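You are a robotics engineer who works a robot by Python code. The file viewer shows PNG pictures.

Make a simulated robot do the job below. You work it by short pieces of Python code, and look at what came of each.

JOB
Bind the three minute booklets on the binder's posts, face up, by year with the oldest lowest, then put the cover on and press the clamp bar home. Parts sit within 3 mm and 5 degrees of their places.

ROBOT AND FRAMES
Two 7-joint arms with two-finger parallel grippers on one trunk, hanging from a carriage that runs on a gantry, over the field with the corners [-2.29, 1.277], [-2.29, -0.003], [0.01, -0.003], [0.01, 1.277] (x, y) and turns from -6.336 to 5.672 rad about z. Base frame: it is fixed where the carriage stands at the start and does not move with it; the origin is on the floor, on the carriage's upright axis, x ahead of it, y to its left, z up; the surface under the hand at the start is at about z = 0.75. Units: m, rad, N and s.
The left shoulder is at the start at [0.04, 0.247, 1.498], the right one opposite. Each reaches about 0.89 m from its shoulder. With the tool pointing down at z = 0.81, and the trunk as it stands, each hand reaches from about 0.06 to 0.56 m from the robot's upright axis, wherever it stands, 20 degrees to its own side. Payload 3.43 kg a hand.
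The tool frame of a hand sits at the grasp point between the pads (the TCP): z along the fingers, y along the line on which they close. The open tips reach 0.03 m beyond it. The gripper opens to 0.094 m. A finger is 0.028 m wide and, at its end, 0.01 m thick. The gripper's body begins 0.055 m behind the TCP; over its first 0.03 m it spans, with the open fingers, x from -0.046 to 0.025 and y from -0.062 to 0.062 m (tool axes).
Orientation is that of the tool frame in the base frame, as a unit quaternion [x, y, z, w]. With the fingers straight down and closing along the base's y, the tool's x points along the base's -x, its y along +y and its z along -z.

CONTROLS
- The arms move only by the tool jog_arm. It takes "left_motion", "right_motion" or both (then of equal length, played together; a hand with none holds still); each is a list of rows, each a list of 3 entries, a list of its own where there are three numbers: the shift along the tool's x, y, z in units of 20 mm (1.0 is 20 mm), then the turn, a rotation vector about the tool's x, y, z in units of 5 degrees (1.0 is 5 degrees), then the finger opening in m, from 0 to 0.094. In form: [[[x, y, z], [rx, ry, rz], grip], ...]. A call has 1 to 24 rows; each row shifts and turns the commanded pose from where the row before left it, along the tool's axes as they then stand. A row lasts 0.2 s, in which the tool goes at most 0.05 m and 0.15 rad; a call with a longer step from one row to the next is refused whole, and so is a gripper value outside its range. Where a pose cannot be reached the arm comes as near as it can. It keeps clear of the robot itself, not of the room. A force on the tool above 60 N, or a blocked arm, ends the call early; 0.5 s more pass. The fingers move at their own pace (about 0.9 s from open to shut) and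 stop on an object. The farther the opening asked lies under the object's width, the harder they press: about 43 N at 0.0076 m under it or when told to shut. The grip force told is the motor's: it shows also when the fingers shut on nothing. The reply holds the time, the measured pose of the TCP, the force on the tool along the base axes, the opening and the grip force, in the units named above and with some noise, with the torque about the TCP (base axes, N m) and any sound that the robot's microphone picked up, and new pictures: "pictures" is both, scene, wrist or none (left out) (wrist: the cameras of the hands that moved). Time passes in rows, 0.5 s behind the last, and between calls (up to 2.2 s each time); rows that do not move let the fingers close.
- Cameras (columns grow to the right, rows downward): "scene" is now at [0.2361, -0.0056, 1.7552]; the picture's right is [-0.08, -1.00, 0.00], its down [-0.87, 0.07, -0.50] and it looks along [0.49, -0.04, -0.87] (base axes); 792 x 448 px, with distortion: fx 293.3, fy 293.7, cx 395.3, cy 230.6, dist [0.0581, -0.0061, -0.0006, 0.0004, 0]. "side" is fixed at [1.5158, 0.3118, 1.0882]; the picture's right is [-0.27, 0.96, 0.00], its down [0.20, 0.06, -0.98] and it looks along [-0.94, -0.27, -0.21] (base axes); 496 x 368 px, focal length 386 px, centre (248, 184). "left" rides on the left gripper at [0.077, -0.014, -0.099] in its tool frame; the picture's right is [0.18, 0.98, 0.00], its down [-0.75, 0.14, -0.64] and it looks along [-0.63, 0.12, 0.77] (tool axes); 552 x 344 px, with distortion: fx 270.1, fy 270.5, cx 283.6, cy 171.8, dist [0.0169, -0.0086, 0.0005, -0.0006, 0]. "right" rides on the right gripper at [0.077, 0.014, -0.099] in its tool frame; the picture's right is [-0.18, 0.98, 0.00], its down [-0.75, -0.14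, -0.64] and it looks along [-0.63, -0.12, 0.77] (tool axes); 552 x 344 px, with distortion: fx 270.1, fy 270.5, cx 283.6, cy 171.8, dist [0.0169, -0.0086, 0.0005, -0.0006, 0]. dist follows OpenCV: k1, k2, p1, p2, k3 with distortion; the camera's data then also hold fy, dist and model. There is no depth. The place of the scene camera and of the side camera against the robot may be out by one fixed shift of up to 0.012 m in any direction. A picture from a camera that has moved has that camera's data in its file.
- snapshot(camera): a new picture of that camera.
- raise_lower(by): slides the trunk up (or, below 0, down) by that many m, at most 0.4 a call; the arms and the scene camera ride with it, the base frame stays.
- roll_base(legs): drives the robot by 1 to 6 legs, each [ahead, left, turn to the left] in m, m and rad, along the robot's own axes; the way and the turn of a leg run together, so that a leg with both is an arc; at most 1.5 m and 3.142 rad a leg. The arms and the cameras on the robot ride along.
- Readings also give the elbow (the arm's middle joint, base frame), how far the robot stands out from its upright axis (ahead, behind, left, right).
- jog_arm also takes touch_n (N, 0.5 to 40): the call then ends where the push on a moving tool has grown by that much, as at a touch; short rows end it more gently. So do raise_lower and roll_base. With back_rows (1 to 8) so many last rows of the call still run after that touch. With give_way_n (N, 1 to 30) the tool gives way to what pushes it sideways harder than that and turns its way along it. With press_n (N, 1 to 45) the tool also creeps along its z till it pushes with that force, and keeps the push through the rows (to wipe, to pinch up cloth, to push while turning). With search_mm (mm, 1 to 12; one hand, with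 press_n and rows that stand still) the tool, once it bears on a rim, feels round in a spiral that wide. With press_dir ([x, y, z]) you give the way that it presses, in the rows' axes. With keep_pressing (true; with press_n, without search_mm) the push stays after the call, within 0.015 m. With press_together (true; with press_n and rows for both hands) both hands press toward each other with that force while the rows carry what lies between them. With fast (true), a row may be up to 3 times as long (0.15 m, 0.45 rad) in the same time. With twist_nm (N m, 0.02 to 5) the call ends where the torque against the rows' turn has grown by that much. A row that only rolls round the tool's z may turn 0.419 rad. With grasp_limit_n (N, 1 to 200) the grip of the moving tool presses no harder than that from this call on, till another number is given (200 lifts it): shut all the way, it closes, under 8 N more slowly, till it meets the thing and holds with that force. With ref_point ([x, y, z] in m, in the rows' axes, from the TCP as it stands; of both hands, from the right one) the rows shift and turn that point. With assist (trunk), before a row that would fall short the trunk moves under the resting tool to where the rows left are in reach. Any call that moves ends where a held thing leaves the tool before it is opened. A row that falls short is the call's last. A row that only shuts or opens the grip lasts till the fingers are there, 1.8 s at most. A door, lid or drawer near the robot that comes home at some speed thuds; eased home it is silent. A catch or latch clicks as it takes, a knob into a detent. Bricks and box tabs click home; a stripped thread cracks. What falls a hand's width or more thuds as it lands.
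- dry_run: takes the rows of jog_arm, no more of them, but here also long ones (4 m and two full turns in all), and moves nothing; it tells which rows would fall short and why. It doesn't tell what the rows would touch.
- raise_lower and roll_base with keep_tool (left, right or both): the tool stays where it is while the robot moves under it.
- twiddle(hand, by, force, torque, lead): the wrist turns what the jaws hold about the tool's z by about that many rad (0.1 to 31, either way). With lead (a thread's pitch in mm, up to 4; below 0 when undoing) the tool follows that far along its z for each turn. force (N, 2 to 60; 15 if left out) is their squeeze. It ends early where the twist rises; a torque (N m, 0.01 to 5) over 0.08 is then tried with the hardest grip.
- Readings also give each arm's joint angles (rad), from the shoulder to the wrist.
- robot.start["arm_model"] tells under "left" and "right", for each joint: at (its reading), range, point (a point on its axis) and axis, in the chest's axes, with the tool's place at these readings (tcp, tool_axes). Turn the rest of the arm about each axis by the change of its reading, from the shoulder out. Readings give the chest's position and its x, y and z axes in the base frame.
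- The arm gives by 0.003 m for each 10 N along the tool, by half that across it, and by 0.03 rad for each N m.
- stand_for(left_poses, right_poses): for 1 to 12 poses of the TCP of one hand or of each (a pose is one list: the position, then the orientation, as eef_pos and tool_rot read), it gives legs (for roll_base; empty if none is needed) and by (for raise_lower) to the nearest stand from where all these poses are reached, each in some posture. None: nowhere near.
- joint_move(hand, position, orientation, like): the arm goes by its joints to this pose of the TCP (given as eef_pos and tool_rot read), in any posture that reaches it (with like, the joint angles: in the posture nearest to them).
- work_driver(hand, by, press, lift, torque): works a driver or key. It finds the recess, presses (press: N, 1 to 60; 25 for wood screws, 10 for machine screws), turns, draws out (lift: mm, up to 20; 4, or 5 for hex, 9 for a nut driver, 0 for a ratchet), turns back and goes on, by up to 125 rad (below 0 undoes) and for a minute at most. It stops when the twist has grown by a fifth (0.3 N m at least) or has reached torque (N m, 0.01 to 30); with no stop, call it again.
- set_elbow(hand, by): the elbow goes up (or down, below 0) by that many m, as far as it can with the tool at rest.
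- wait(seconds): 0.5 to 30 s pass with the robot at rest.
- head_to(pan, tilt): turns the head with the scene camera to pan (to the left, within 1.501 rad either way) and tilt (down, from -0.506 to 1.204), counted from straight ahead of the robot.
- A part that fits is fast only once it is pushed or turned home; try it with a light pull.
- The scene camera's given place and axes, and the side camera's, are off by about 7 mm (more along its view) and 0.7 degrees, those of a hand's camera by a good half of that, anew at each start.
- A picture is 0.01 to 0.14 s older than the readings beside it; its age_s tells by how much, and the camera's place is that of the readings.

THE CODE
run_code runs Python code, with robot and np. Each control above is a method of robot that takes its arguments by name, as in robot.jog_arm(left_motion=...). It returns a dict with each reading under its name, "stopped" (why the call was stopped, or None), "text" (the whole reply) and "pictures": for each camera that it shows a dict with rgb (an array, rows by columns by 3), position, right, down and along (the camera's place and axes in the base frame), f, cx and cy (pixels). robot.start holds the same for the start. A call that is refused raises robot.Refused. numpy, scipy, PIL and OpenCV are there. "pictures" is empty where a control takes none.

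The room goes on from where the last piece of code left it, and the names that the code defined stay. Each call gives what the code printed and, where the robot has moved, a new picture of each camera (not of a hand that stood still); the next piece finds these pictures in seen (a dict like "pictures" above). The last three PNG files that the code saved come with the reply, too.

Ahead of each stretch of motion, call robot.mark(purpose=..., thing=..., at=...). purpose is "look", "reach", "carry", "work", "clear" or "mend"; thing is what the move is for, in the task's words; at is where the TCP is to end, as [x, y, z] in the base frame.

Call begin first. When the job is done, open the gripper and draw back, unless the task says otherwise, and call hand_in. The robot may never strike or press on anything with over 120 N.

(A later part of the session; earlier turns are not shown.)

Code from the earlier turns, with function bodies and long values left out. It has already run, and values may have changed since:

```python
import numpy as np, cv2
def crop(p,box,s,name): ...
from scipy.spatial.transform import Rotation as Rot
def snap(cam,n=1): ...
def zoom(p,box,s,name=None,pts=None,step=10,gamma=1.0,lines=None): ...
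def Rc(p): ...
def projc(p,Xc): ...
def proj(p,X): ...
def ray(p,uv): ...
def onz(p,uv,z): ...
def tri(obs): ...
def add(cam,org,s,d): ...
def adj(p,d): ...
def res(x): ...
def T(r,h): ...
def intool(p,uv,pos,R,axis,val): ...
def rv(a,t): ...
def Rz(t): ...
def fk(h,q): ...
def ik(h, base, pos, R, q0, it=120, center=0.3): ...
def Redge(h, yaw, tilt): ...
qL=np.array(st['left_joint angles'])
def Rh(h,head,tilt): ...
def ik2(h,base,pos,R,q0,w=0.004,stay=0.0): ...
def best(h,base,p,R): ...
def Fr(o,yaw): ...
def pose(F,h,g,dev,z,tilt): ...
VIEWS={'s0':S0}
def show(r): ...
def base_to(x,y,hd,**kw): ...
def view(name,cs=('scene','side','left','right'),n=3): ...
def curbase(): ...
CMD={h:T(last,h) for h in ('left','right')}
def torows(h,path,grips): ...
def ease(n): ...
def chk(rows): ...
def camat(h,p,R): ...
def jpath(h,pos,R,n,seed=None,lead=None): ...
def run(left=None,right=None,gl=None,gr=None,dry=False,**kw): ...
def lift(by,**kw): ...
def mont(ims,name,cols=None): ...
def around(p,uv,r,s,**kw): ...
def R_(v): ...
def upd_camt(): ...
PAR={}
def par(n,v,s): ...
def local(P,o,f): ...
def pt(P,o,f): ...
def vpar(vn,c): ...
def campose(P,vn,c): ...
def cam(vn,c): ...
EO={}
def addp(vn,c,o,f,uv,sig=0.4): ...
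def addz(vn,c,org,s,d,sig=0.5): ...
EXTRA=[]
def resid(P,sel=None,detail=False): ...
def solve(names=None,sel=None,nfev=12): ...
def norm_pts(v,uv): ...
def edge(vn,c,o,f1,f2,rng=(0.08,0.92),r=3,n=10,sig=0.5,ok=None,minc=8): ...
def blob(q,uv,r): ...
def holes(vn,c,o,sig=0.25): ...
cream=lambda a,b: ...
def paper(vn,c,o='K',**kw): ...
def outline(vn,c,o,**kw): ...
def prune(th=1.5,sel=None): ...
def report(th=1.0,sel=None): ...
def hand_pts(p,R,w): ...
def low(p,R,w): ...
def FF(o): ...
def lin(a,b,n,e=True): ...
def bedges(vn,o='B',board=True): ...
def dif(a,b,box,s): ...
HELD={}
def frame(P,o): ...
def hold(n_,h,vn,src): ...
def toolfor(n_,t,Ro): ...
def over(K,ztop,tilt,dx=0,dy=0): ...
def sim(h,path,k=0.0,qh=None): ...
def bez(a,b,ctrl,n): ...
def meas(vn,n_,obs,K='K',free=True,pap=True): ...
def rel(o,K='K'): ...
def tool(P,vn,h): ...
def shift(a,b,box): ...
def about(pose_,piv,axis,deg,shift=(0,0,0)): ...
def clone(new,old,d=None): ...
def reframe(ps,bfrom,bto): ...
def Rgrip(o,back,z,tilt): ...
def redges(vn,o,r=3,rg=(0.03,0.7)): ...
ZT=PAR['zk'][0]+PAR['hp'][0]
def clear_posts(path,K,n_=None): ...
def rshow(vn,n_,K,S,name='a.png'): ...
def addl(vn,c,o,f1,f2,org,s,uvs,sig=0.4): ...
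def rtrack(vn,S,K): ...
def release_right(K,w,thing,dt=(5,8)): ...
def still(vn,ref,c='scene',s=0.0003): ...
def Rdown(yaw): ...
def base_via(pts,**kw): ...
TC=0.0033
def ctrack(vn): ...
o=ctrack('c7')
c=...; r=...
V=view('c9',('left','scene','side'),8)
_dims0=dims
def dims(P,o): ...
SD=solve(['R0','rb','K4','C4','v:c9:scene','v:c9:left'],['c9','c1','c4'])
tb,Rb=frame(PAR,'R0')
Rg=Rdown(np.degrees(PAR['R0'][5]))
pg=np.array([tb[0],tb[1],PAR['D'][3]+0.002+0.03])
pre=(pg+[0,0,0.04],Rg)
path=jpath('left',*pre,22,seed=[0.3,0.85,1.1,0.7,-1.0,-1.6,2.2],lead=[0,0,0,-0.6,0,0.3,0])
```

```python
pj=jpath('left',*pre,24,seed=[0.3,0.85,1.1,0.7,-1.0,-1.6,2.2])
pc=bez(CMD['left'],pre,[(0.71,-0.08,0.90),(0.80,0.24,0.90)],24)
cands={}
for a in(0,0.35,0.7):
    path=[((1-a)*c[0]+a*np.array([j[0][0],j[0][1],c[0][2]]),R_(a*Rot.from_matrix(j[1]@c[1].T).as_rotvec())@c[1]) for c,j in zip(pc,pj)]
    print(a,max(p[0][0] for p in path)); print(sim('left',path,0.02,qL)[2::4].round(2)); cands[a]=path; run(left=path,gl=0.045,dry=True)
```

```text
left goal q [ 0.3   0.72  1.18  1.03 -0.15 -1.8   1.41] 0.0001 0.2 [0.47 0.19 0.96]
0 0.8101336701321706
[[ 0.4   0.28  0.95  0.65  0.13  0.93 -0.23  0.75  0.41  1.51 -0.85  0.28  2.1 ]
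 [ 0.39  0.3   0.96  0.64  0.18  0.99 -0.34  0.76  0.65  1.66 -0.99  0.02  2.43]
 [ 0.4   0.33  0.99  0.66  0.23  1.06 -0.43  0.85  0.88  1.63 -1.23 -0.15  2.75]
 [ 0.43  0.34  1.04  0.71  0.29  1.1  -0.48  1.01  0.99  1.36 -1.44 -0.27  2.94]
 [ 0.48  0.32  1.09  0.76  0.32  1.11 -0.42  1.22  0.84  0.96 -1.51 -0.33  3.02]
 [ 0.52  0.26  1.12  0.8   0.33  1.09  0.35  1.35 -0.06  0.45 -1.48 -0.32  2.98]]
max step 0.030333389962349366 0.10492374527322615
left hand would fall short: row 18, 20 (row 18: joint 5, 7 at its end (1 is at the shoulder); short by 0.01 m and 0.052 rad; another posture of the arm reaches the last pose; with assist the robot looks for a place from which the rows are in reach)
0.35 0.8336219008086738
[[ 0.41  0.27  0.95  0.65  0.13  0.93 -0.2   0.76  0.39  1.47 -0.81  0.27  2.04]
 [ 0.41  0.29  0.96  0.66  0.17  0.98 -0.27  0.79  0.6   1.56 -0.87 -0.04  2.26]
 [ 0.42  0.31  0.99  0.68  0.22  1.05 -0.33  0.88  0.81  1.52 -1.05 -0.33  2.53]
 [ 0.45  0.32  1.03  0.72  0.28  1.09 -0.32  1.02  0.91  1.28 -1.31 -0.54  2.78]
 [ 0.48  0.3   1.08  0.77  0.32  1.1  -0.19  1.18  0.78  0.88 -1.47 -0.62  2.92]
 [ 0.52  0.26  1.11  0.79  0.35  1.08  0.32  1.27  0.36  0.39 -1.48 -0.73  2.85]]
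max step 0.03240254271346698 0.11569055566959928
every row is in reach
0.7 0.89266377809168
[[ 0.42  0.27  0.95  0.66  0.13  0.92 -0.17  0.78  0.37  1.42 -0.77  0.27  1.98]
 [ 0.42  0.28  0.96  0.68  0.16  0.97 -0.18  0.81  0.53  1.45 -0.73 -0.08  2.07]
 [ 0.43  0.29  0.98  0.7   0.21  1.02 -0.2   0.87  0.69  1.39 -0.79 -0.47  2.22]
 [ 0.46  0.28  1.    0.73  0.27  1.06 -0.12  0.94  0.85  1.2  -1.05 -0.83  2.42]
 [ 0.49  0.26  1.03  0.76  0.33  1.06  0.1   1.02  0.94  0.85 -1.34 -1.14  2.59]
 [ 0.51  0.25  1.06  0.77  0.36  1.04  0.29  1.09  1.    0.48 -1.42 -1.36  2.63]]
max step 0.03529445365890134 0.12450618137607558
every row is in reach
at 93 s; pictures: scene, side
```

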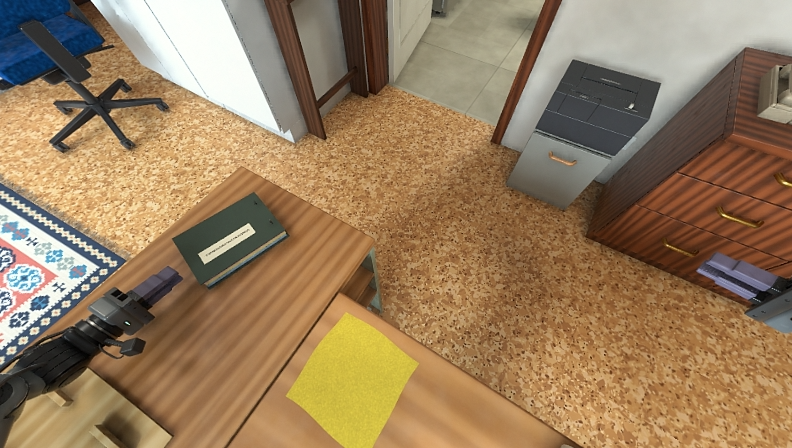

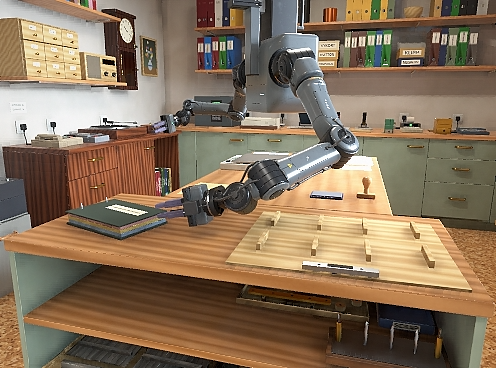

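```python
a=0.8
path=[((1-a)*c[0]+a*np.array([j[0][0],j[0][1],c[0][2]]),R_(a*Rot.from_matrix(j[1]@c[1].T).as_rotvec())@c[1]) for c,j in zip(pc,pj)]
Rp=Rdown(np.degrees(PAR['K4'][2])); pp=np.r_[PAR['K4'][:2],0.786+0.032]
full=path[1::2]+[(pg,Rg)]+bez((pg,Rg),(pp+[0,0,0.035],Rp),[pg+[0,0,0.1],pp+[0.06,0.15,0.06]],10)+[(pp,Rp)]
ok=run(left=full,dry=True)
print([round(min(v[2] for v in low(*p,0.04).values()),3) for p in path])
if ok and run(left=path,gl=0.04,dry=True):
    robot.mark(purpose='reach',thing='the clamp bar',at=pg.tolist())
    r=run(left=path,gl=[0.0144]*3+[0.04]*21)
    V=view('r1',('left','side'),8)
    q=cam('r1','left'); zoom(q,(200,0,380,180),8,'a.png',pts=[proj(q,pt(PAR,'R0',f)) for f in('hN','hF','NL','NR','FL','FR')],gamma=0.8)
```

```text
max step 0.11692181779576034 0.25228103277813757
left hand would fall short: row 17, 18, 19, 20, 21 (row 17: joint 6 at its end (1 is at the shoulder); short by 0.016 m and 0.035 rad; another posture of the arm reaches the last pose; with assist the robot looks for a place from which the rows are in reach)
[0.778, 0.784, 0.791, 0.798, 0.805, 0.811, 0.818, 0.823, 0.828, 0.831, 0.834, 0.835, 0.835, 0.834, 0.832, 0.829, 0.825, 0.821, 0.817, 0.812, 0.808, 0.804, 0.8, 0.796]
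at 93 s; pictures: scene, side
```

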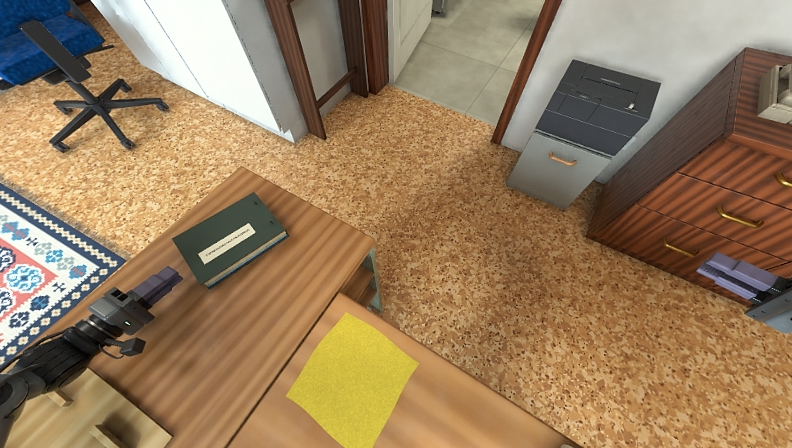

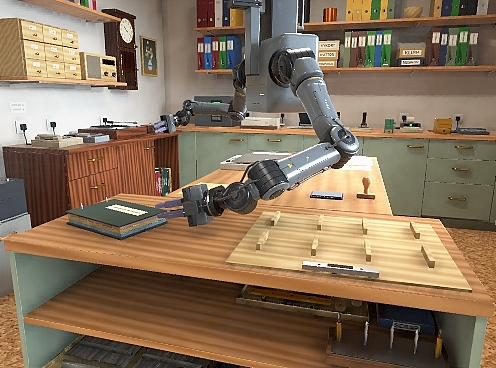

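```python
def arc(a,b,n,up=0.09,up2=0.03):
    bb=curbase(); S=(np.array(bb[:3])+Rz(bb[3])@[0.04,0.247,0])[:2]
    da,db=a[0][:2]-S,b[0][:2]-S; ta,tb_=np.arctan2(da[1],da[0]),np.arctan2(db[1],db[0]); ra,rb_=np.linalg.norm(da),np.linalg.norm(db)
    d=Rot.from_matrix(b[1]@a[1].T).as_rotvec(); out=[]
    for s in np.arange(1,n+1)/n:
        h=3*s*s-2*s**3; t=ta+h*(tb_-ta); rr=ra+h*(rb_-ra)
        z=(1-s)**3*a[0][2]+3*s*(1-s)**2*(a[0][2]+up)+3*s*s*(1-s)*(b[0][2]+up2)+s**3*b[0][2]
        out.append((np.r_[S+rr*np.array([np.cos(t),np.sin(t)]),z],R_(h*d)@a[1]))
    return out
full=path[1::2]+[(pg,Rg)]+arc((pg,Rg),(pp+[0,0,0.035],Rp),10)+[(pp,Rp)]
ok=run(left=full,dry=True)
if ok and run(left=path,gl=0.04,dry=True):
    robot.mark(purpose='reach',thing='the clamp bar',at=pg.tolist())
    r=run(left=path,gl=[0.0144]*3+[0.04]*21)
    V=view('r1',('left','side'),8)
    q=cam('r1','left'); zoom(q,(200,0,380,180),8,'a.png',pts=[proj(q,pt(PAR,'R0',f)) for f in('hN','hF','NL','NR','FL','FR')],gamma=0.8)
```

```text
max step 0.10979360866006055 0.281150613214392
every row is in reach
max step 0.03632880871255982 0.12664181977159056
every row is in reach
t 98.7 stopped: None
  left [0.8096 0.2993 0.8256] head -115.7 tilt 89.6 roll 0.3 F [0.2, 0.2, 0.5] M [0.01, 0.01, 0.0] w 0.0403 0.0 elb [0.52 0.26 1.1 ] q [ 0.36  1.21  0.65  0.31 -1.45 -1.06  2.73]
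  right [-0.2658 -0.6756  0.9308] head -18.6 tilt 12.1 roll -0.2 F [0.5, -0.2, 0.5] M [0.02, 0.0, -0.02] w 0.0169 0.1 elb [-0.44 -0.3   1.02] q [-0.46  0.97  0.82  1.31 -1.22  0.7   1.96]
  chest [-0.0003, 0.0026, 1.1858] [-0.002, 0.0039, -0.946] {"left joints allow a turn about the tool's z of": [5.76, -2.967]}
  err left [-0.0005 -0.0006 -0.0009] [-0.0057  0.0028  0.0059]
at 99 s; pictures: scene, left, side, a.png
```

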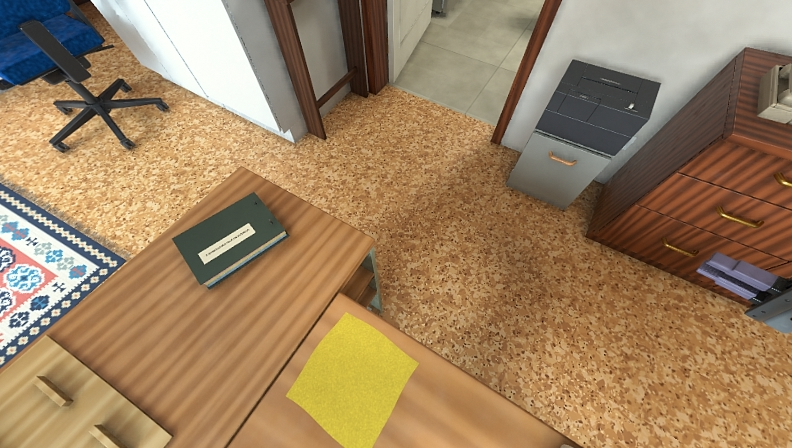

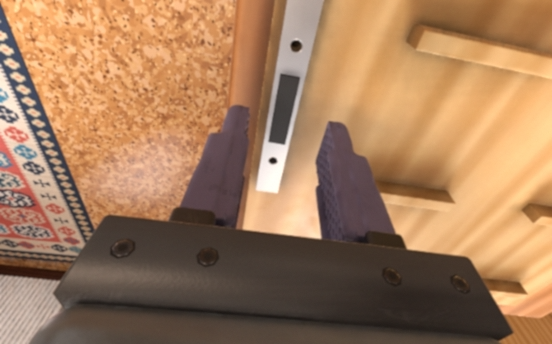

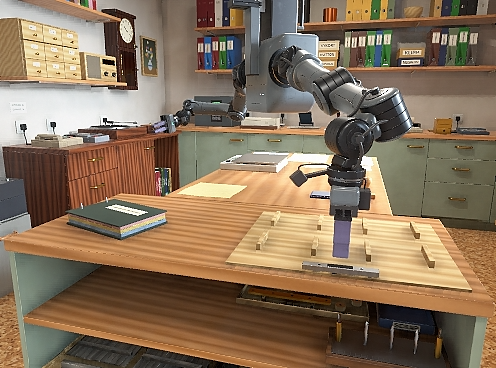

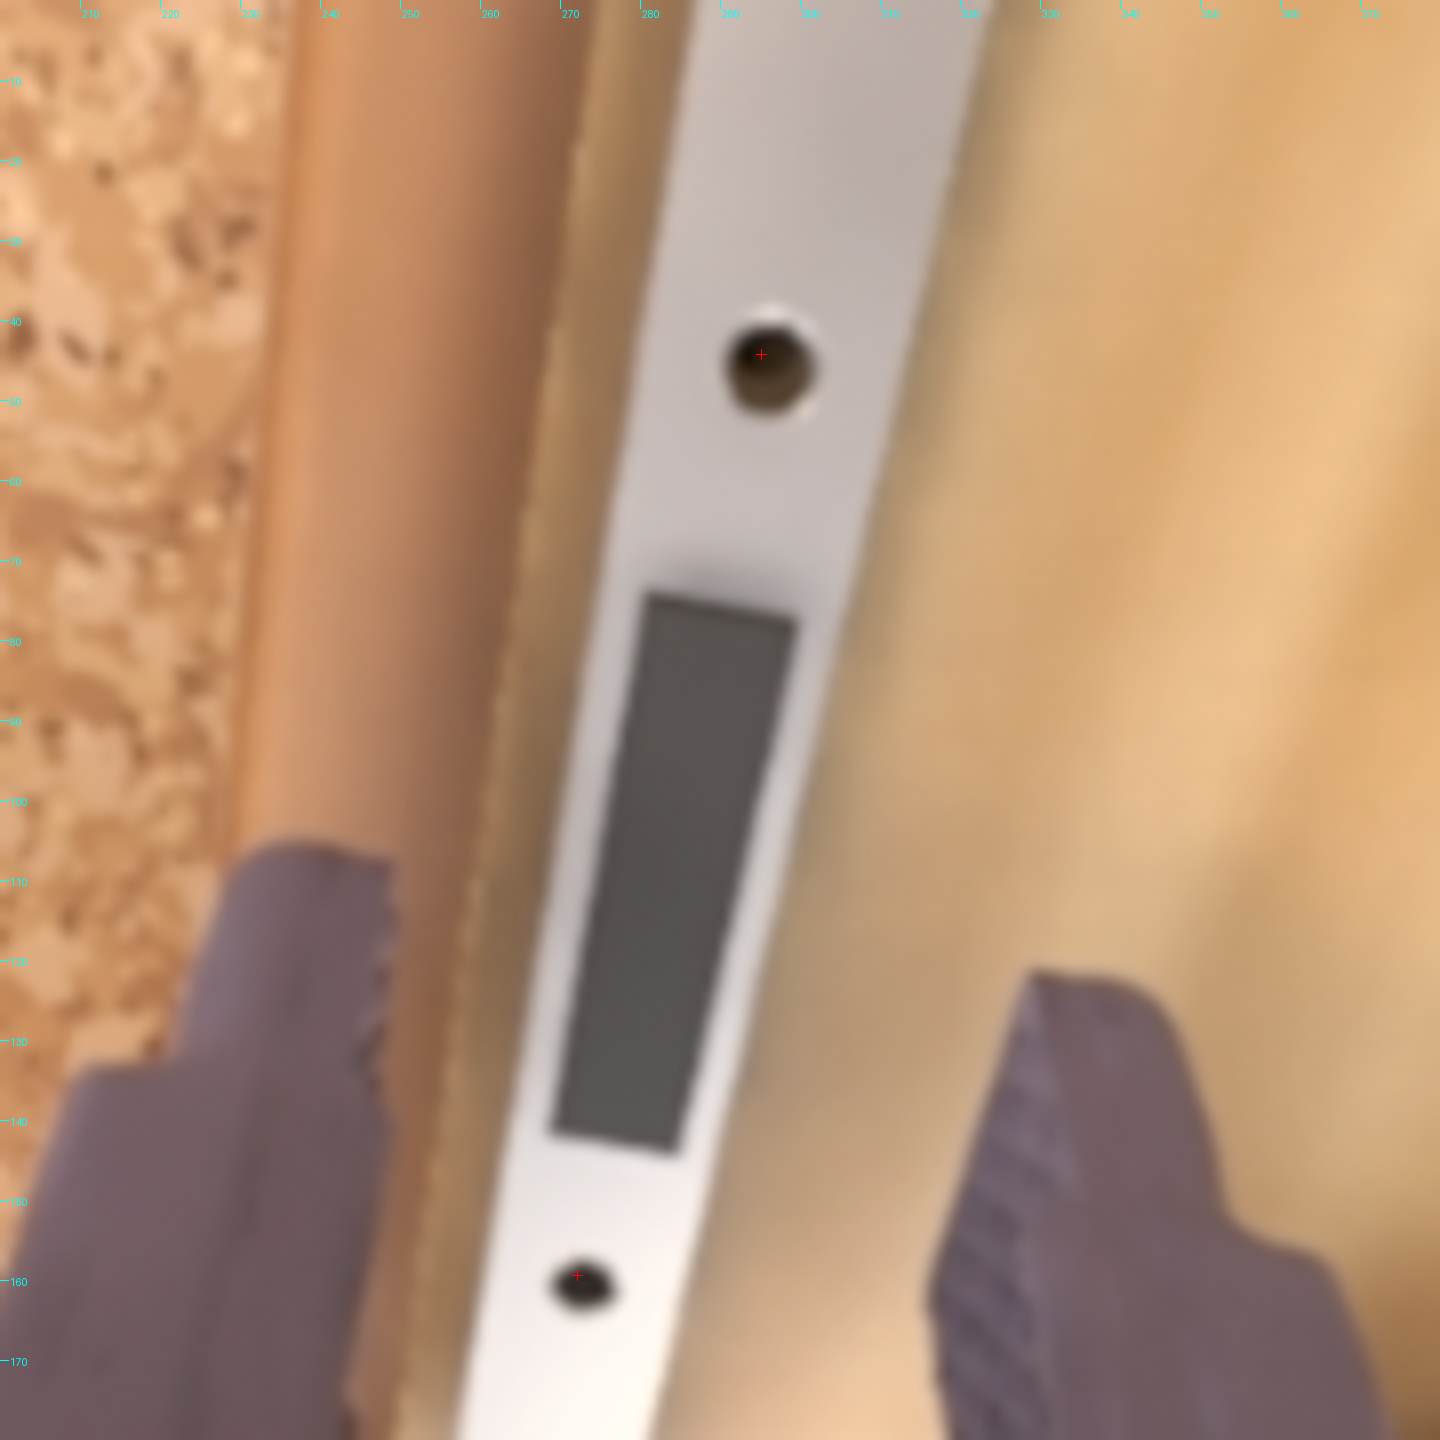

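```python
addz('r1','left',(200,0),8,{'R0.hN':(771,367),'R0.hF':(584,1286)},0.4)
solve(['R0','v:r1:left'],['r1','c9','c1','c4'])
edge('r1','left','R0','NL','FL',rng=(0.2,0.9),r=5); edge('r1','left','R0','NR','FR',rng=(0.2,0.9),r=5); edge('r1','left','R0','FL','FR',rng=(0.25,0.75),r=3,n=4)
solve(['R0','rb','v:r1:left'],['r1','c9','c1','c4']); report(0.8,['r1']); print(PAR['R0'],PAR['rb'],PAR['v:r1:left'])
CMD['left']=tool(PAR,'r1','left')
tb,Rb=frame(PAR,'R0'); Rg=Rdown(np.degrees(PAR['R0'][5])); pg=np.array([tb[0],tb[1],PAR['D'][3]+0.002+0.03])
r=run(left=lin(CMD['left'],(pg,Rg),5),touch_n=4)
V=view('r2',('left','side'),5)
holes('r2','left','R0'); solve(['v:r2:left'],['r2']); p,R=tool(PAR,'r2','left'); print(p-pg,R.T@(tb-p))
if abs(p[2]-pg[2])<0.002 and np.linalg.norm(p[:2]-pg[:2])<0.003:
    r=run(left=[CMD['left']],gl=0.0)
    V=view('r3',('left','side'),6)
mont([zoom(V['left'],(220,0,380,220),5),zoom(V['side'],(290,220,390,290),10)],'a.png')
```

```text
rms 0.5353251289202883 208
rms 1.5147501804515786 235
('r1', 'left') 5 {('R0', 'NL', 'FL'): [-2.7, -2.4, 2.5, 2.4, 2.3, 2.2, 2.3, -2.1, -2.1, -2.0], ('R0', 'NR', 'FR'): [0.5, 0.4, -4.8, -4.7, -4.5, 0.4, 0.4, 0.4, 0.4]}
[ 0.8097  0.3     0.7651  0.     -0.0001  1.5965] [0.0719 0.0088 0.0075 0.0104] [ 0.0003 -0.0004 -0.0006 -0.0006 -0.0002 -0.    ]
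t 100.6 stopped: None
  left [0.8098 0.3026 0.7862] head 45.6 tilt 89.9 roll -0.1 F [-0.5, -0.7, 0.3] M [0.02, -0.02, 0.0] w 0.0403 0.1 elb [0.52 0.25 1.09] q [ 0.34  1.17  0.63  0.27 -1.28 -1.01  2.58]
  right [-0.2659 -0.6757  0.9309] head -18.6 tilt 12.1 roll -0.2 F [0.4, -0.1, -1.3] M [0.0, -0.02, 0.0] w 0.0169 0.1 elb [-0.44 -0.3   1.02] q [-0.46  0.97  0.82  1.31 -1.22  0.7   1.96]
  chest [-0.0004, 0.0026, 1.1858] [-0.0019, 0.0039, -0.946] {"left joints allow a turn about the tool's z of": [5.585, -2.967]}
  err left [ 0.0001  0.0026 -0.0003] [ 0.0014 -0.0014 -0.003 ]
rms 1.0521216595502236 10
[ 0.0013  0.0015 -0.0007] [0.0015 0.0014 0.0207]
t 101.6 stopped: None
  left [0.8099 0.3027 0.7863] head 19.1 tilt 89.7 roll -0.1 F [-0.1, 0.2, 0.9] M [0.0, -0.03, 0.0] w 0.0169 42.5 elb [0.52 0.25 1.09] q [ 0.34  1.17  0.63  0.27 -1.28 -1.01  2.58]
  right [-0.2658 -0.6756  0.9309] head -18.6 tilt 12.1 roll -0.2 F [0.1, -0.2, 0.9] M [-0.04, -0.01, -0.01] w 0.0169 0.2 elb [-0.44 -0.3   1.02] q [-0.46  0.97  0.82  1.31 -1.22  0.7   1.96]
  chest [-0.0003, 0.0026, 1.1858] [-0.0019, 0.0039, -0.946] {'left_mean force': [-0.04, 0.05, 0.09], 'right_mean force': [0.23, -0.28, 0.13], "left joints allow a turn about the tool's z of": [5.585, -2.967]}
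  err left [ 0.0002  0.0027 -0.0002] [ 0.0015 -0.0042 -0.003 ]
at 102 s; pictures: scene, left, side, a.png
```

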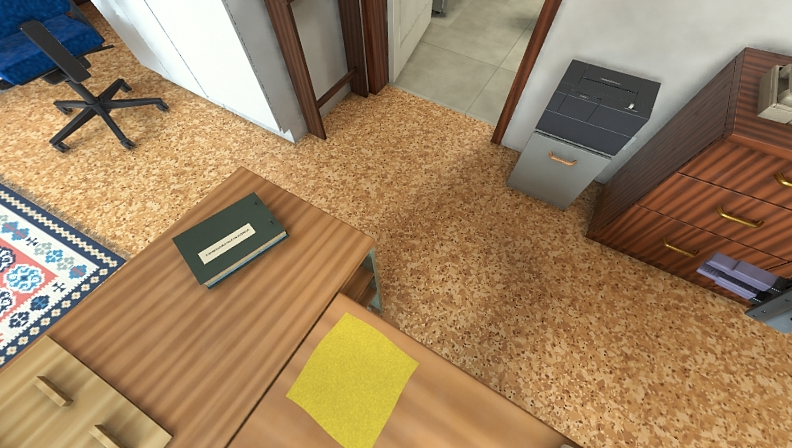

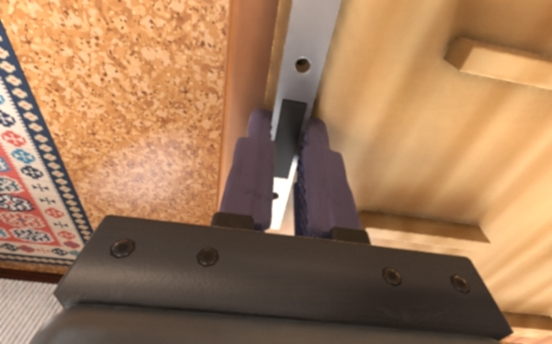

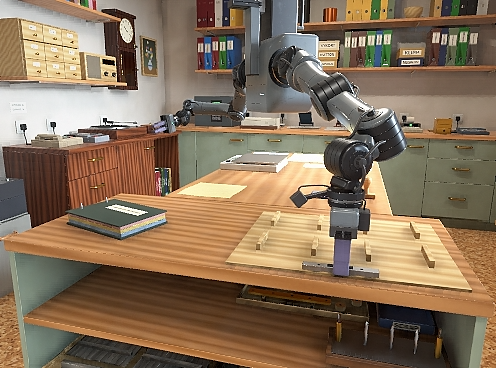

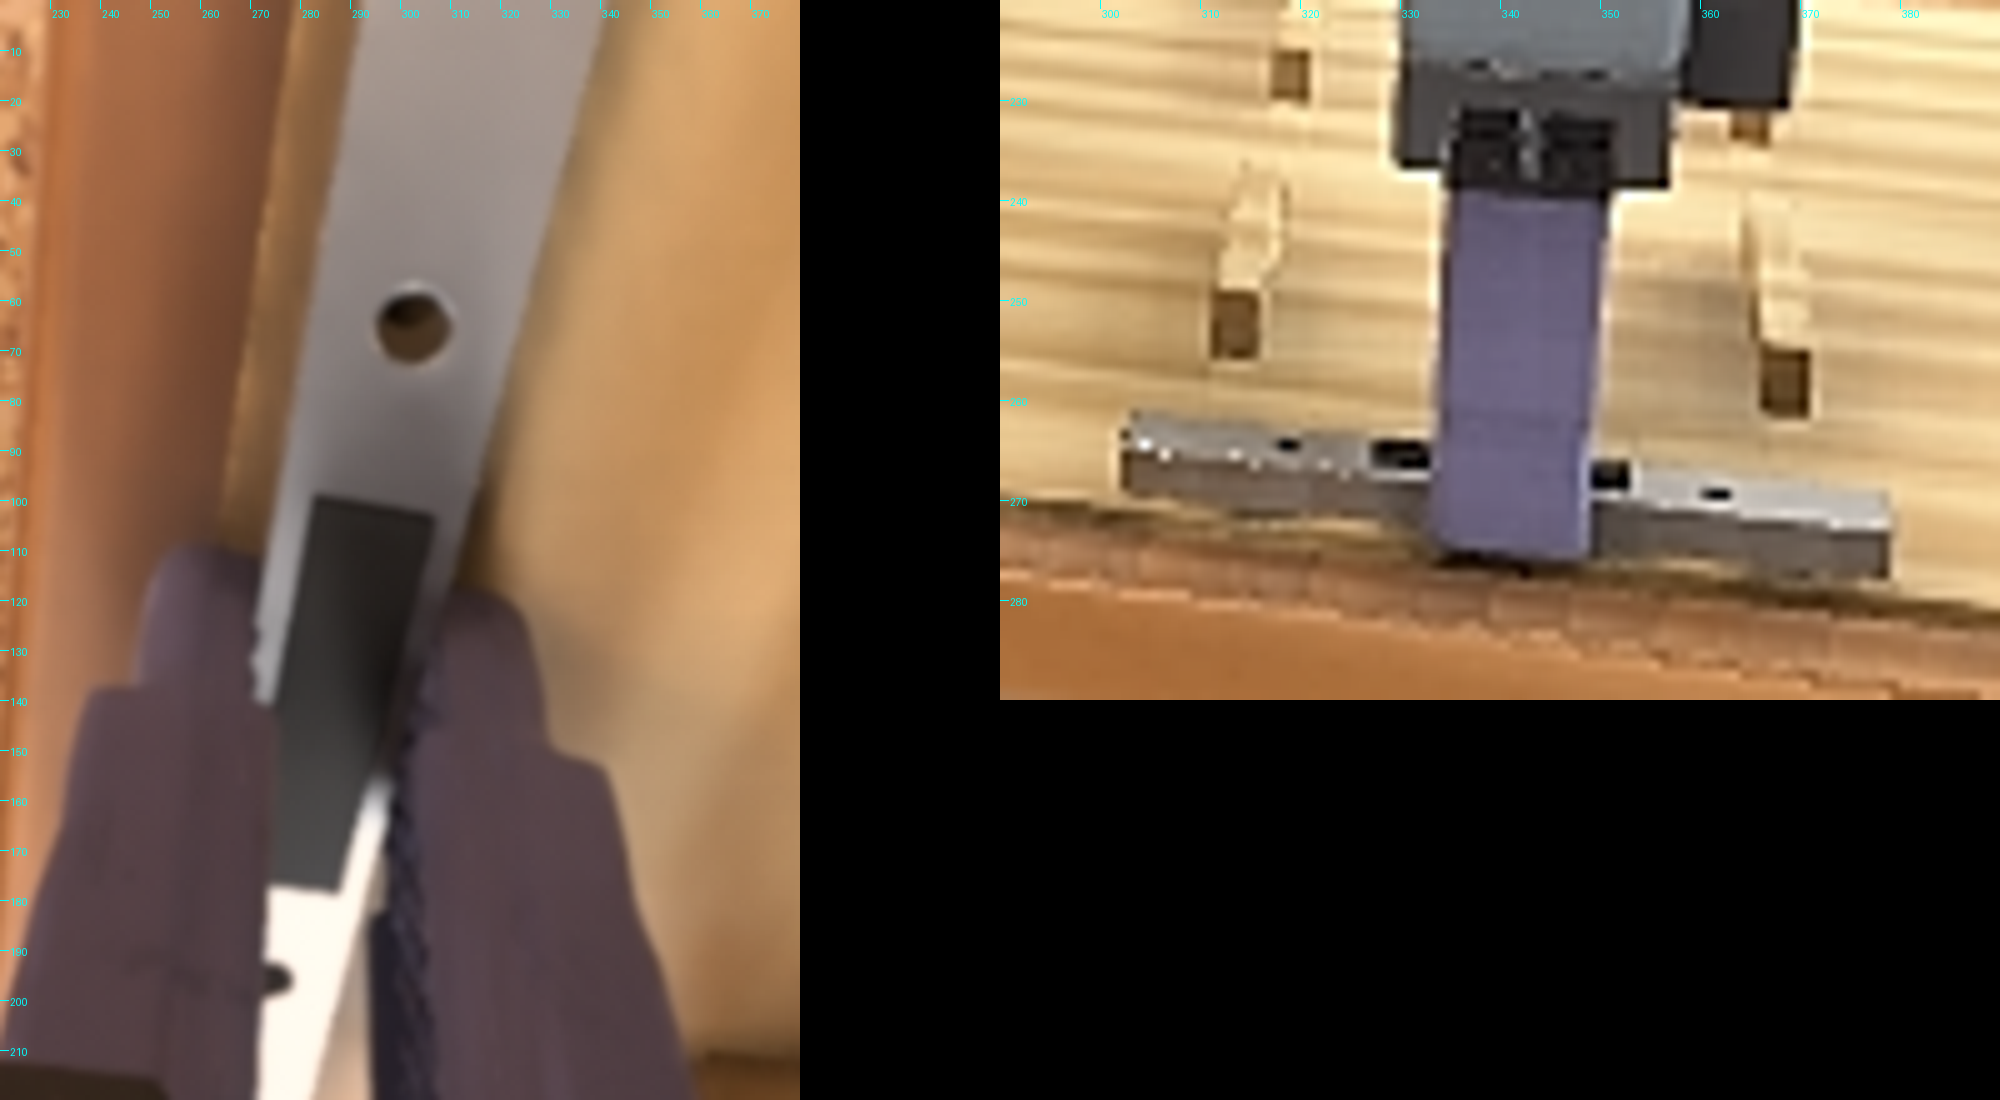

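```python
for k in(('R0','NL','FL'),('R0','NR','FR')): EO['r1','left'].pop(k,None)
par('rb',[0.072,0.0085,0.0085,0.0102],[0.001,0.0002,0.0002,0.0004])
HELD['R']=('left',np.diag([-1.,1,-1])); par('R@',[0.0015,0,0.021,0,0,0],[0.001,0.0004,0.0006,0.003,0.004,0.004])
addz('r3','left',(220,0),5,{'R@r3.hN':(414,325),'R@r3.hF':(268,980)},0.4)
addl('r3','left','R@r3','NR','FR',(220,0),5,[(358,20),(300,360),(263,590)]); addl('r3','left','R@r3','NL','FL',(220,0),5,[(603,20),(512,350),(340,1000),(315,1090)])
solve(['R@'],['r3']); report(0.5,['r3']); print(PAR['R@'])
CMD['left']=tool(PAR,'r3','left')
hov=toolfor('R',*over('K4',ZT+0.018+0.0102,0,0.004,0.013)); print(hov[0])
path=arc(CMD['left'],hov,24,0.10,0.02); print(np.array([p for p,R in path])[:8])
if run(left=path,dry=True):
    robot.mark(purpose='carry',thing='the clamp bar',at=toolfor('R',*over('K4',0.7962,0))[0].tolist())
    r=run(left=path)
    V=view('r4',('left','side','scene'),8)
    q=cam('r4','left'); zoom(q,(200,0,380,230),7,'a.png',pts=[proj(q,pt(PAR,'K4',f)) for f in('tN','tF')]+[proj(q,pt(PAR,o,f)) for o in('C4','R@r4') for f in('hN','hF')],gamma=0.7)
```

```text
rms 1.7339967549282442 17
('r3', 'left') 4 {('R@r3', 'hF'): [0.3, 0.5], ('R@r3', 'NR', 'FR'): [1.0, 1.1, 0.6], ('R@r3', 'NL', 'FL'): [-1.4, -0.8, -0.9, -0.7]}
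[0.0019 0.0006 0.0197 0.0004 0.0032 0.0042]
[ 0.6495 -0.3669  0.8509]
[[0.8115 0.2993 0.7983]
 [0.8149 0.2894 0.8091]
 [0.82   0.2736 0.8187]
 [0.8261 0.2522 0.8273]
 [0.8326 0.2258 0.8349]
 [0.8386 0.1947 0.8415]
 [0.8435 0.1596 0.8472]
 [0.8465 0.1211 0.852 ]]
max step 0.04550410378388061 0.11862716506381876
every row is in reach
t 106.9 stopped: None
  left [ 0.6483 -0.3682  0.8517] head 0.0 tilt 90.0 roll 0.0 F [0.0, 0.0, 0.1] M [-0.01, 0.0, 0.0] w 0.0169 42.6 elb [ 0.47 -0.1   1.09] q [ 1.19  0.21 -0.    0.34 -1.15 -1.48  1.6 ]
  right [-0.2658 -0.6756  0.9309] head -18.6 tilt 12.1 roll -0.2 F [0.2, 0.3, -0.3] M [-0.03, -0.01, 0.02] w 0.0169 0.1 elb [-0.44 -0.3   1.02] q [-0.46  0.97  0.82  1.31 -1.22  0.7   1.96]
  chest [-0.0003, 0.0026, 1.1858] [-0.0019, 0.0039, -0.946] {"left joints allow a turn about the tool's z of": [4.538, -3.491]}
  err left [-0.0012 -0.0013  0.0008] [0.0014 0.003  0.0026]
at 107 s; pictures: scene, left, side, a.png
```

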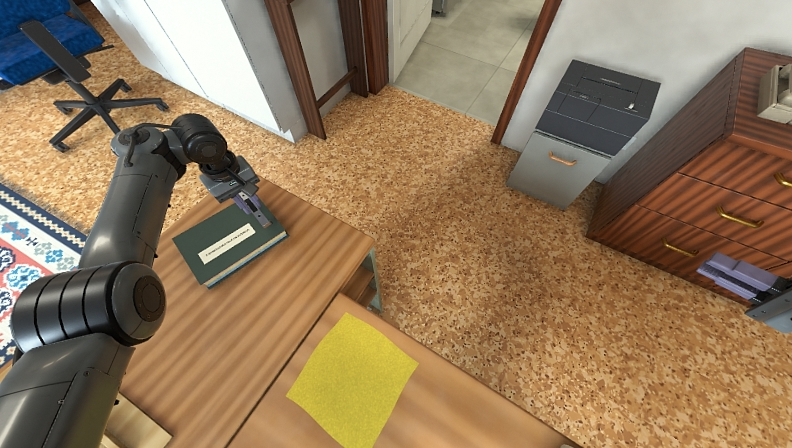

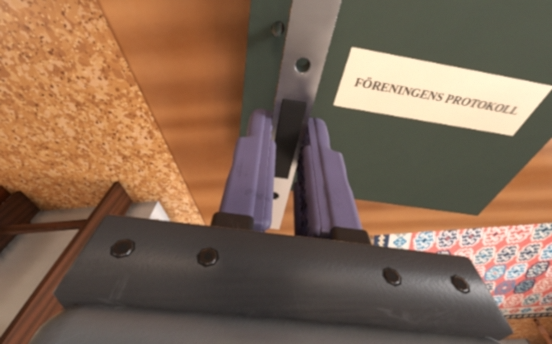

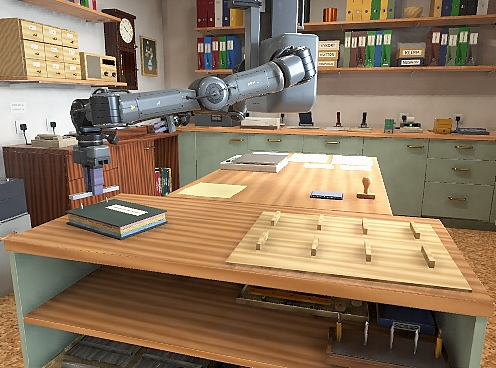

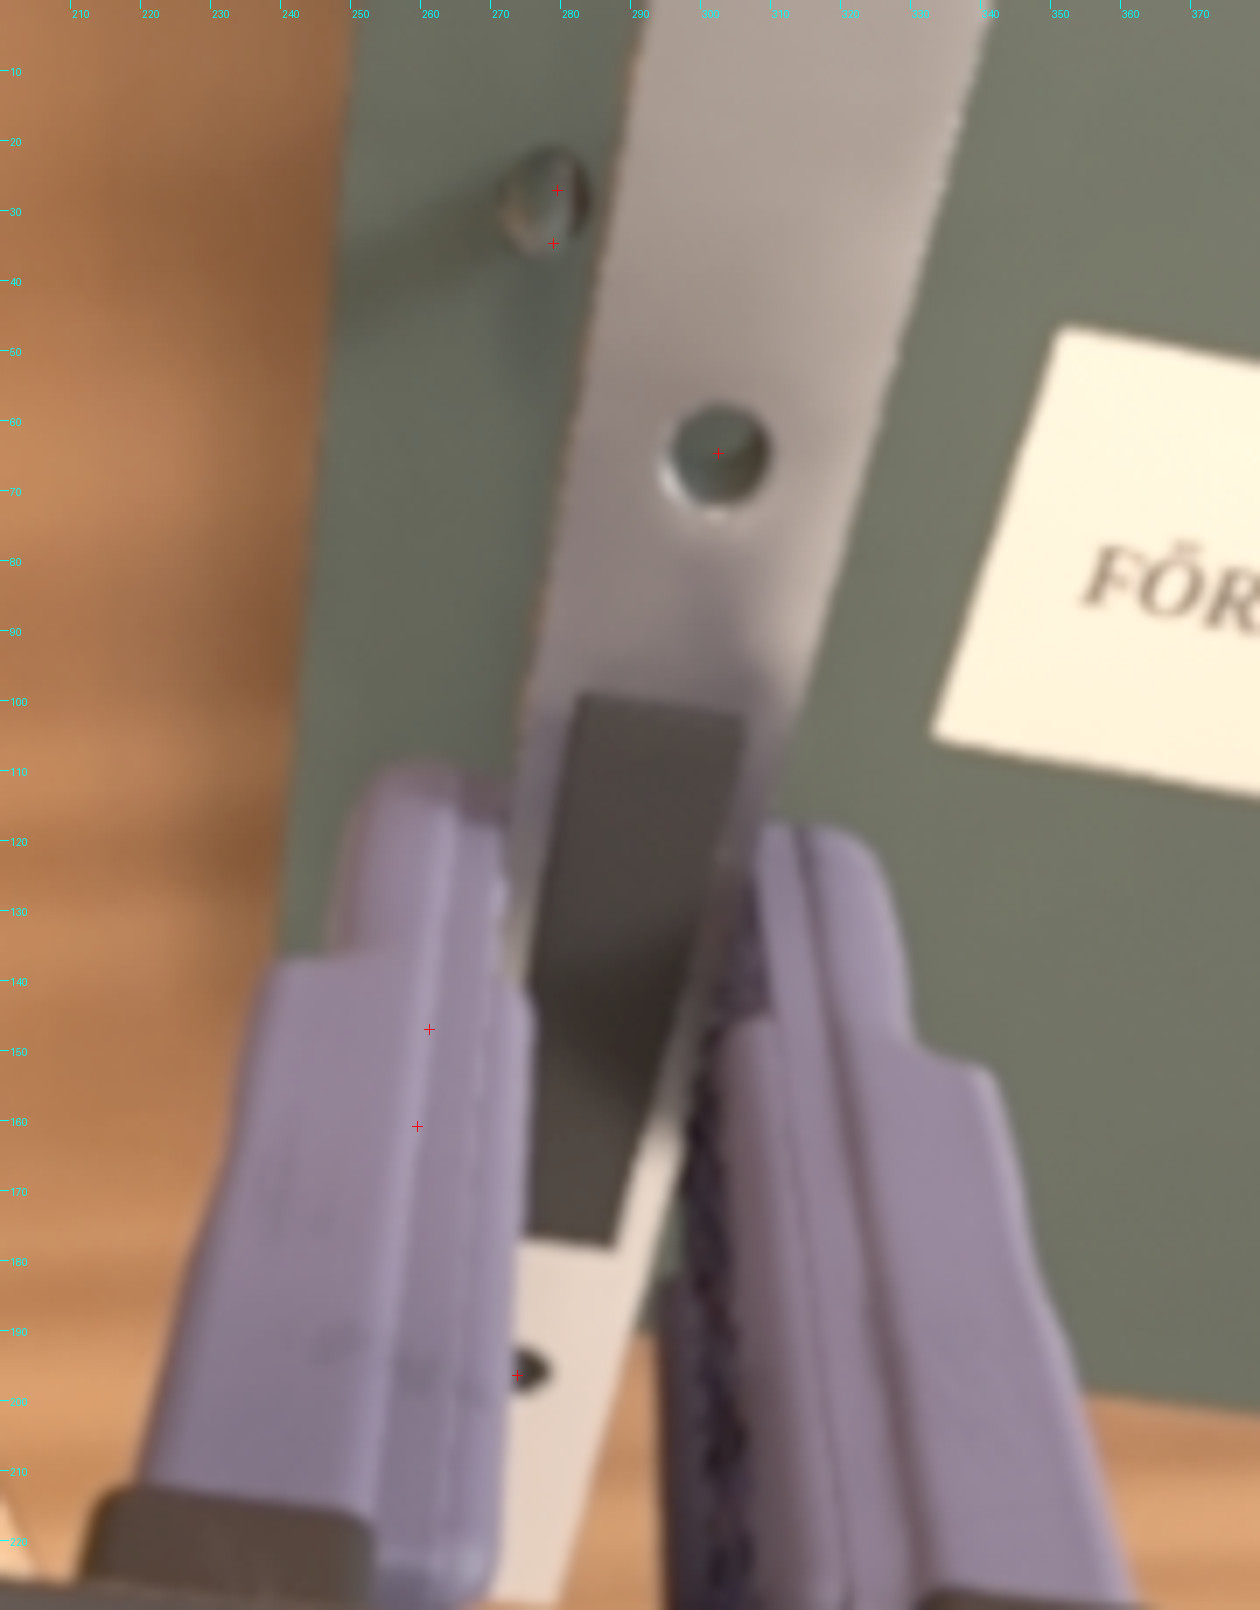

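```python
par('rb',[0.072,0.0082,0.0082,0.0102],[0.001,0.0005,0.0005,0.0004])
addz('r4','left',(200,0),7,{'R@r4.hN':(719,456),'K4.tN':(536,225),'C4.hN':(549,187)},0.7)
def kedges(vn,r=3):
    return edge(vn,'left','C4','NR','FR',rng=(0.2,0.6),r=r,minc=4)+edge(vn,'left','C4','FR','FL',rng=(0.4,0.95),r=r,minc=4)+edge(vn,'left','C4','FL','NL',rng=(0.03,0.3),r=r,minc=4)
kedges('r4',4); still('r4','c5')
SD=solve(['R@','rb','K4','C4','v:r4:left','v:c9:scene','v:c9:left'],['r3','r4','c9']); report(0.8,['r3','r4']); print(PAR['R@'],PAR['rb'],PAR['K4'],SD['K4'],PAR['C4'],PAR['v:r4:left']); rel('R@r4','K4')
CMD['left']=tool(PAR,'r4','left')
a=toolfor('R',*over('K4',ZT+0.003+0.0102,0))
r=run(left=bez(CMD['left'],a,[a[0]+[0,0,0.012]],3))
V=view('r5',('left','side'),8)
for rr in(4,2.5): pts=kedges('r5',rr); solve(['v:r5:left'],['r5'])
report(0.8,['r5']); rel('R@r5','K4')
q=cam('r5','left'); q2=cam('r5','side')
mont([zoom(q,(270,30,340,100),12,pts=[proj(q,pt(PAR,'K4','tN'))],gamma=0.7),zoom(q2,(55,170,135,240),12,pts=[proj(q2,pt(PAR,'K4',f)) for f in('tN','tF')]+[proj(q2,pt(PAR,'R@r5',f)) for f in('FL','FR','NL')])],'a.png')
```

```text
rms 0.6385858099767813 161
('r3', 'left') 4 {}
('r4', 'left') 6 {}
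[ 0.0015  0.0006  0.0207  0.     -0.0005  0.0023] [0.072  0.009  0.0091 0.0103] [ 0.6394 -0.3773 -0.2994] [0.0005 0.0005 0.0084] [ 0.64   -0.3773  0.7862  0.0002 -0.0001 -0.304 ] [ 0.0002  0.0006 -0.0002  0.0003  0.0001  0.0002]
hole top - tip (mm) [array([ 4.1405, 12.645 , 28.3689]), array([ 4.14  , 12.3537, 28.3139])] [ 0.0059  0.0393 -0.2085]
t 107.8 stopped: None
  left [ 0.6408 -0.3792  0.8373] head -98.7 tilt 89.9 roll -0.0 F [-0.2, 0.2, 0.0] M [0.03, -0.01, -0.03] w 0.0169 43.5 elb [ 0.46 -0.11  1.09] q [ 1.18  0.18 -0.04  0.33 -1.04 -1.44  1.52]
  right [-0.266  -0.6756  0.9309] head -18.6 tilt 12.1 roll -0.2 F [0.2, 0.4, 0.1] M [-0.03, 0.01, 0.02] w 0.0169 0.0 elb [-0.44 -0.3   1.02] q [-0.46  0.97  0.82  1.31 -1.22  0.7   1.96]
  chest [-0.0004, 0.0026, 1.1858] [-0.0019, 0.0039, -0.946] {"left joints allow a turn about the tool's z of": [4.538, -3.316]}
  err left [ 0.0001 -0.0008  0.0004] [-0.0021 -0.0002 -0.0037]
rms 2.6287714007554204 35
rms 1.0506677219504477 34
('r5', 'left') 3 {('C4', 'NR', 'FR'): [0.6, -1.2, 0.3, 0.6, 0.4, 0.2, 0.4, -1.5, -1.6]}
hole top - tip (mm) [array([-0.3846, -0.6434, 12.8602]), array([-0.3854, -0.9811, 12.8105])] [-0.0944  0.0358 -0.2416]
at 108 s; pictures: scene, left, side, a.png
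```

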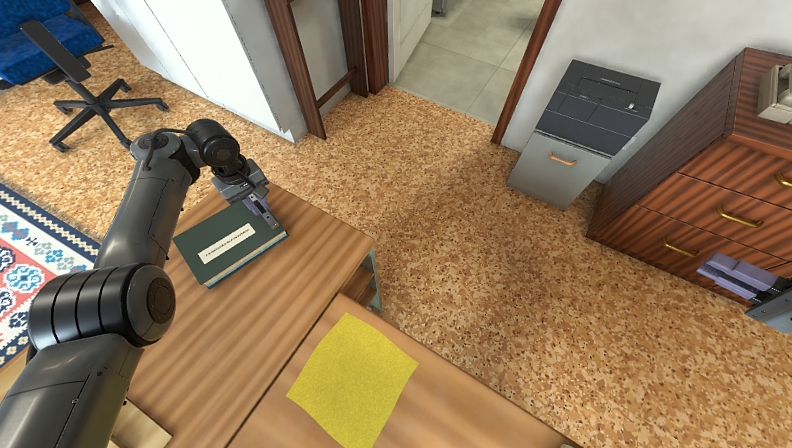

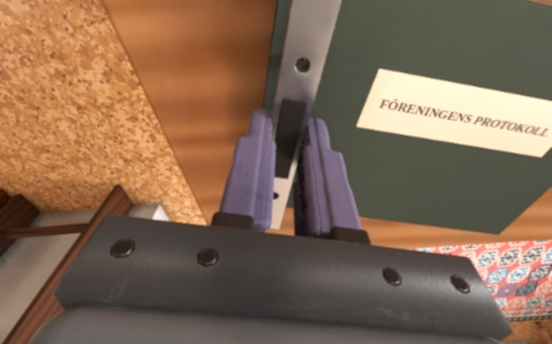

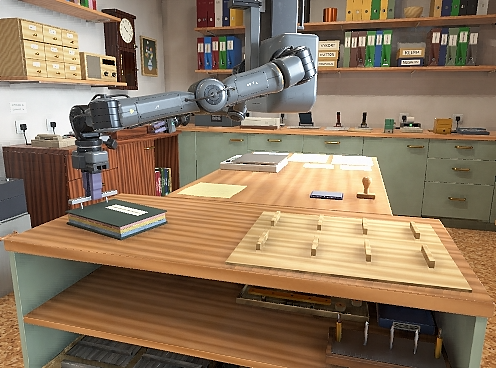

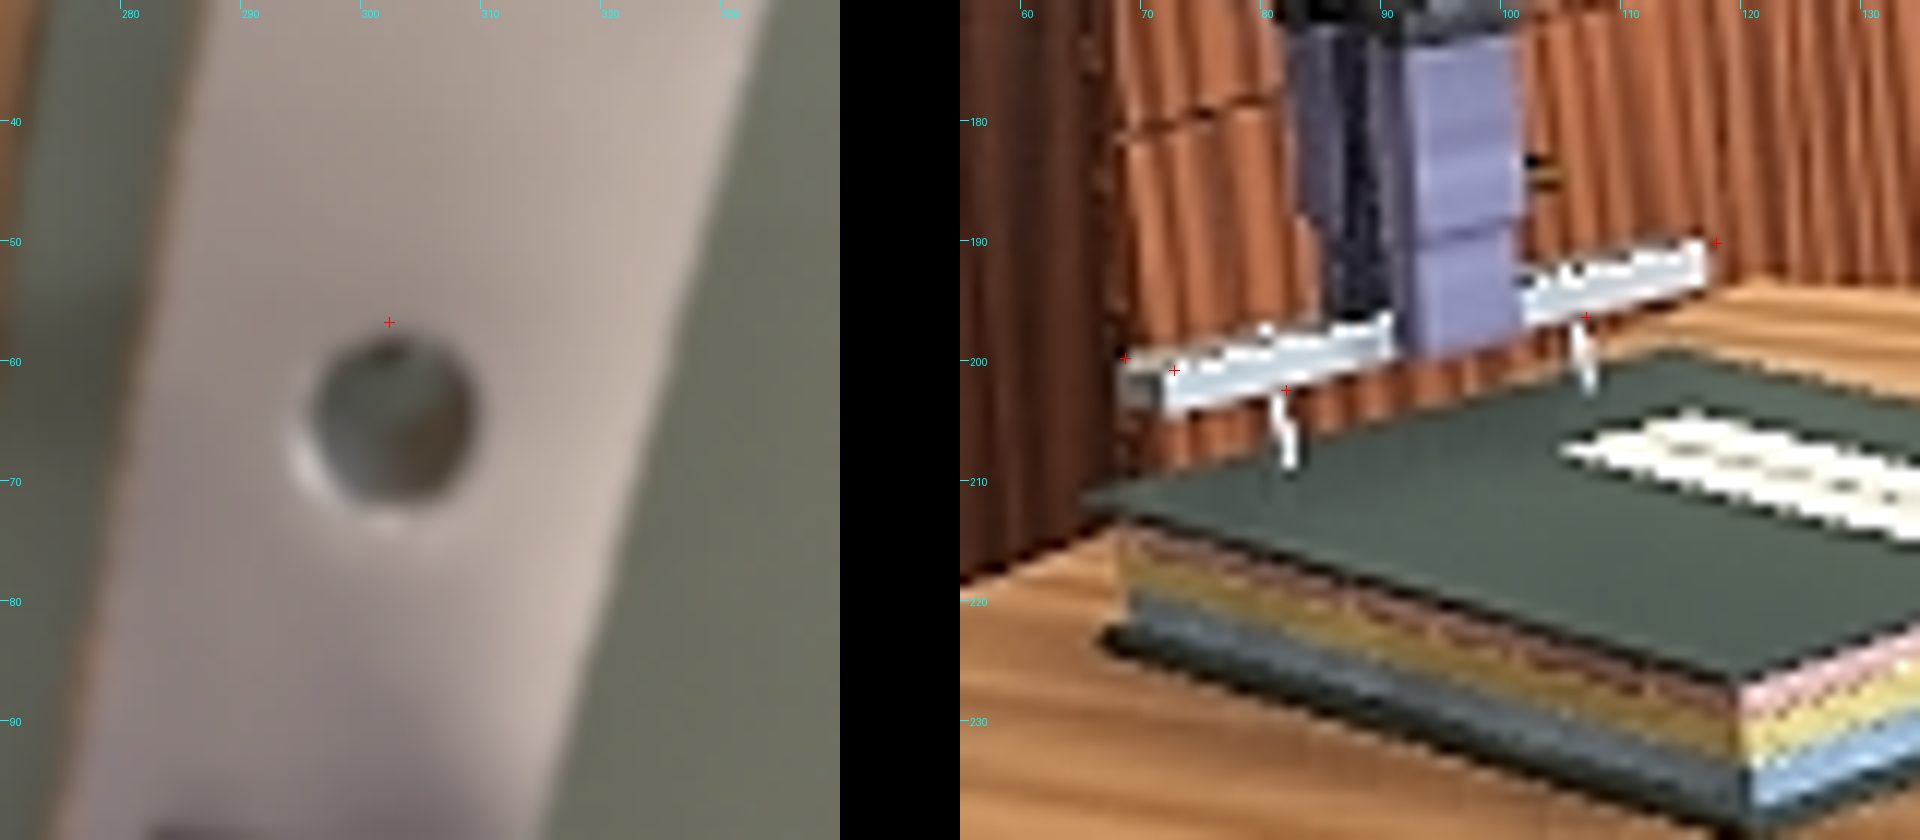

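```python
CMD['left']=tool(PAR,'r5','left')
a=toolfor('R',*over('K4',ZT+0.0005+0.0102,0,0,-0.0003)); b=toolfor('R',*over('K4',0.7862+0.0103+0.001,0,0,-0.0003))
r=run(left=[a]+lin(a,b,7,False),touch_n=5)
print(r['text'][:300])
V=view('r6',('left','side'),6)
def rtr(vn):
    for rr in(4,2.5): pts=kedges(vn,rr); solve(['v:%s:left'%vn],[vn])
    report(0.8,[vn]); rel('R@'+vn,'K4'); print('gap under bar (mm)',1000*(pt(PAR,'R@'+vn,'hN')[2]-0.0103-PAR['C4'][2]),1000*(pt(PAR,'R@'+vn,'hF')[2]-0.0103-PAR['C4'][2]))
    q=cam(vn,'left'); q2=cam(vn,'side')
    mont([zoom(q,(250,30,350,210),5,pts=[proj(q,pt(PAR,'R@'+vn,f)) for f in('hN','hF')],gamma=0.7),zoom(q2,(55,170,135,240),12)],'a.png')
rtr('r6')
```

```text
t 109.9 stopped: None
  left [ 0.6424 -0.3792  0.8192] head 36.3 tilt 89.7 roll -0.2 F [-0.9, 0.5, 2.8] M [-0.04, 0.03, 0.01] w 0.0169 43.3 elb [ 0.46 -0.11  1.08] q [ 1.15  0.18 -0.07  0.32 -0.97 -1.41  1.47]
  right [-0.2653 -0.6753  0.9321] head -18.6 tilt 12.1 roll -0.2 F [-1.0, -0.1, -0.3] M [-0.03, 0.04, 0.04] w 0.0169 0.0 elb [-0.45 -0.3   1.02] q [-0.46  0.97  0.82  1.31 -1.22  0.7   1.96]
  chest [-0.0003, 0.0025, 1.1859] [-0.0019, 0.0039, -0.946] {"left joints allow a turn about the tool's z of": [4.363, -3.316]}
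  err left [ 0.0018 -0.0005  0.001 ] [ 0.0032 -0.0051 -0.0014]
time_s: 109.9
left_eef_pos: [0.6424, -0.3792, 0.8192]
left_tool_rot: [0.151, 0.989, 0.002, 0.002]
left_contact_force: [-0.9, 0.5, 2.8]
left_ft_torque: [-0.04, 0.03, 0.01]
left_width: 0.0169
left_gripper_force: 43.3
left_joint angles: [1.152, 0.185, -0.07, 0.325, -0.974, -1.407, 1.47]
left_elbow: [0.
rms 2.8678316957217813 33
rms 0.473818401187317 29
('r6', 'left') 3 {}
hole top - tip (mm) [array([ 0.7047,  0.6505, -5.2872]), array([ 0.704 ,  0.4753, -4.9975])] [ 0.216  -0.2075 -0.125 ]
gap under bar (mm) 1.1882388052194548 1.4778928548137005
at 110 s; pictures: scene, left, side, a.png
```

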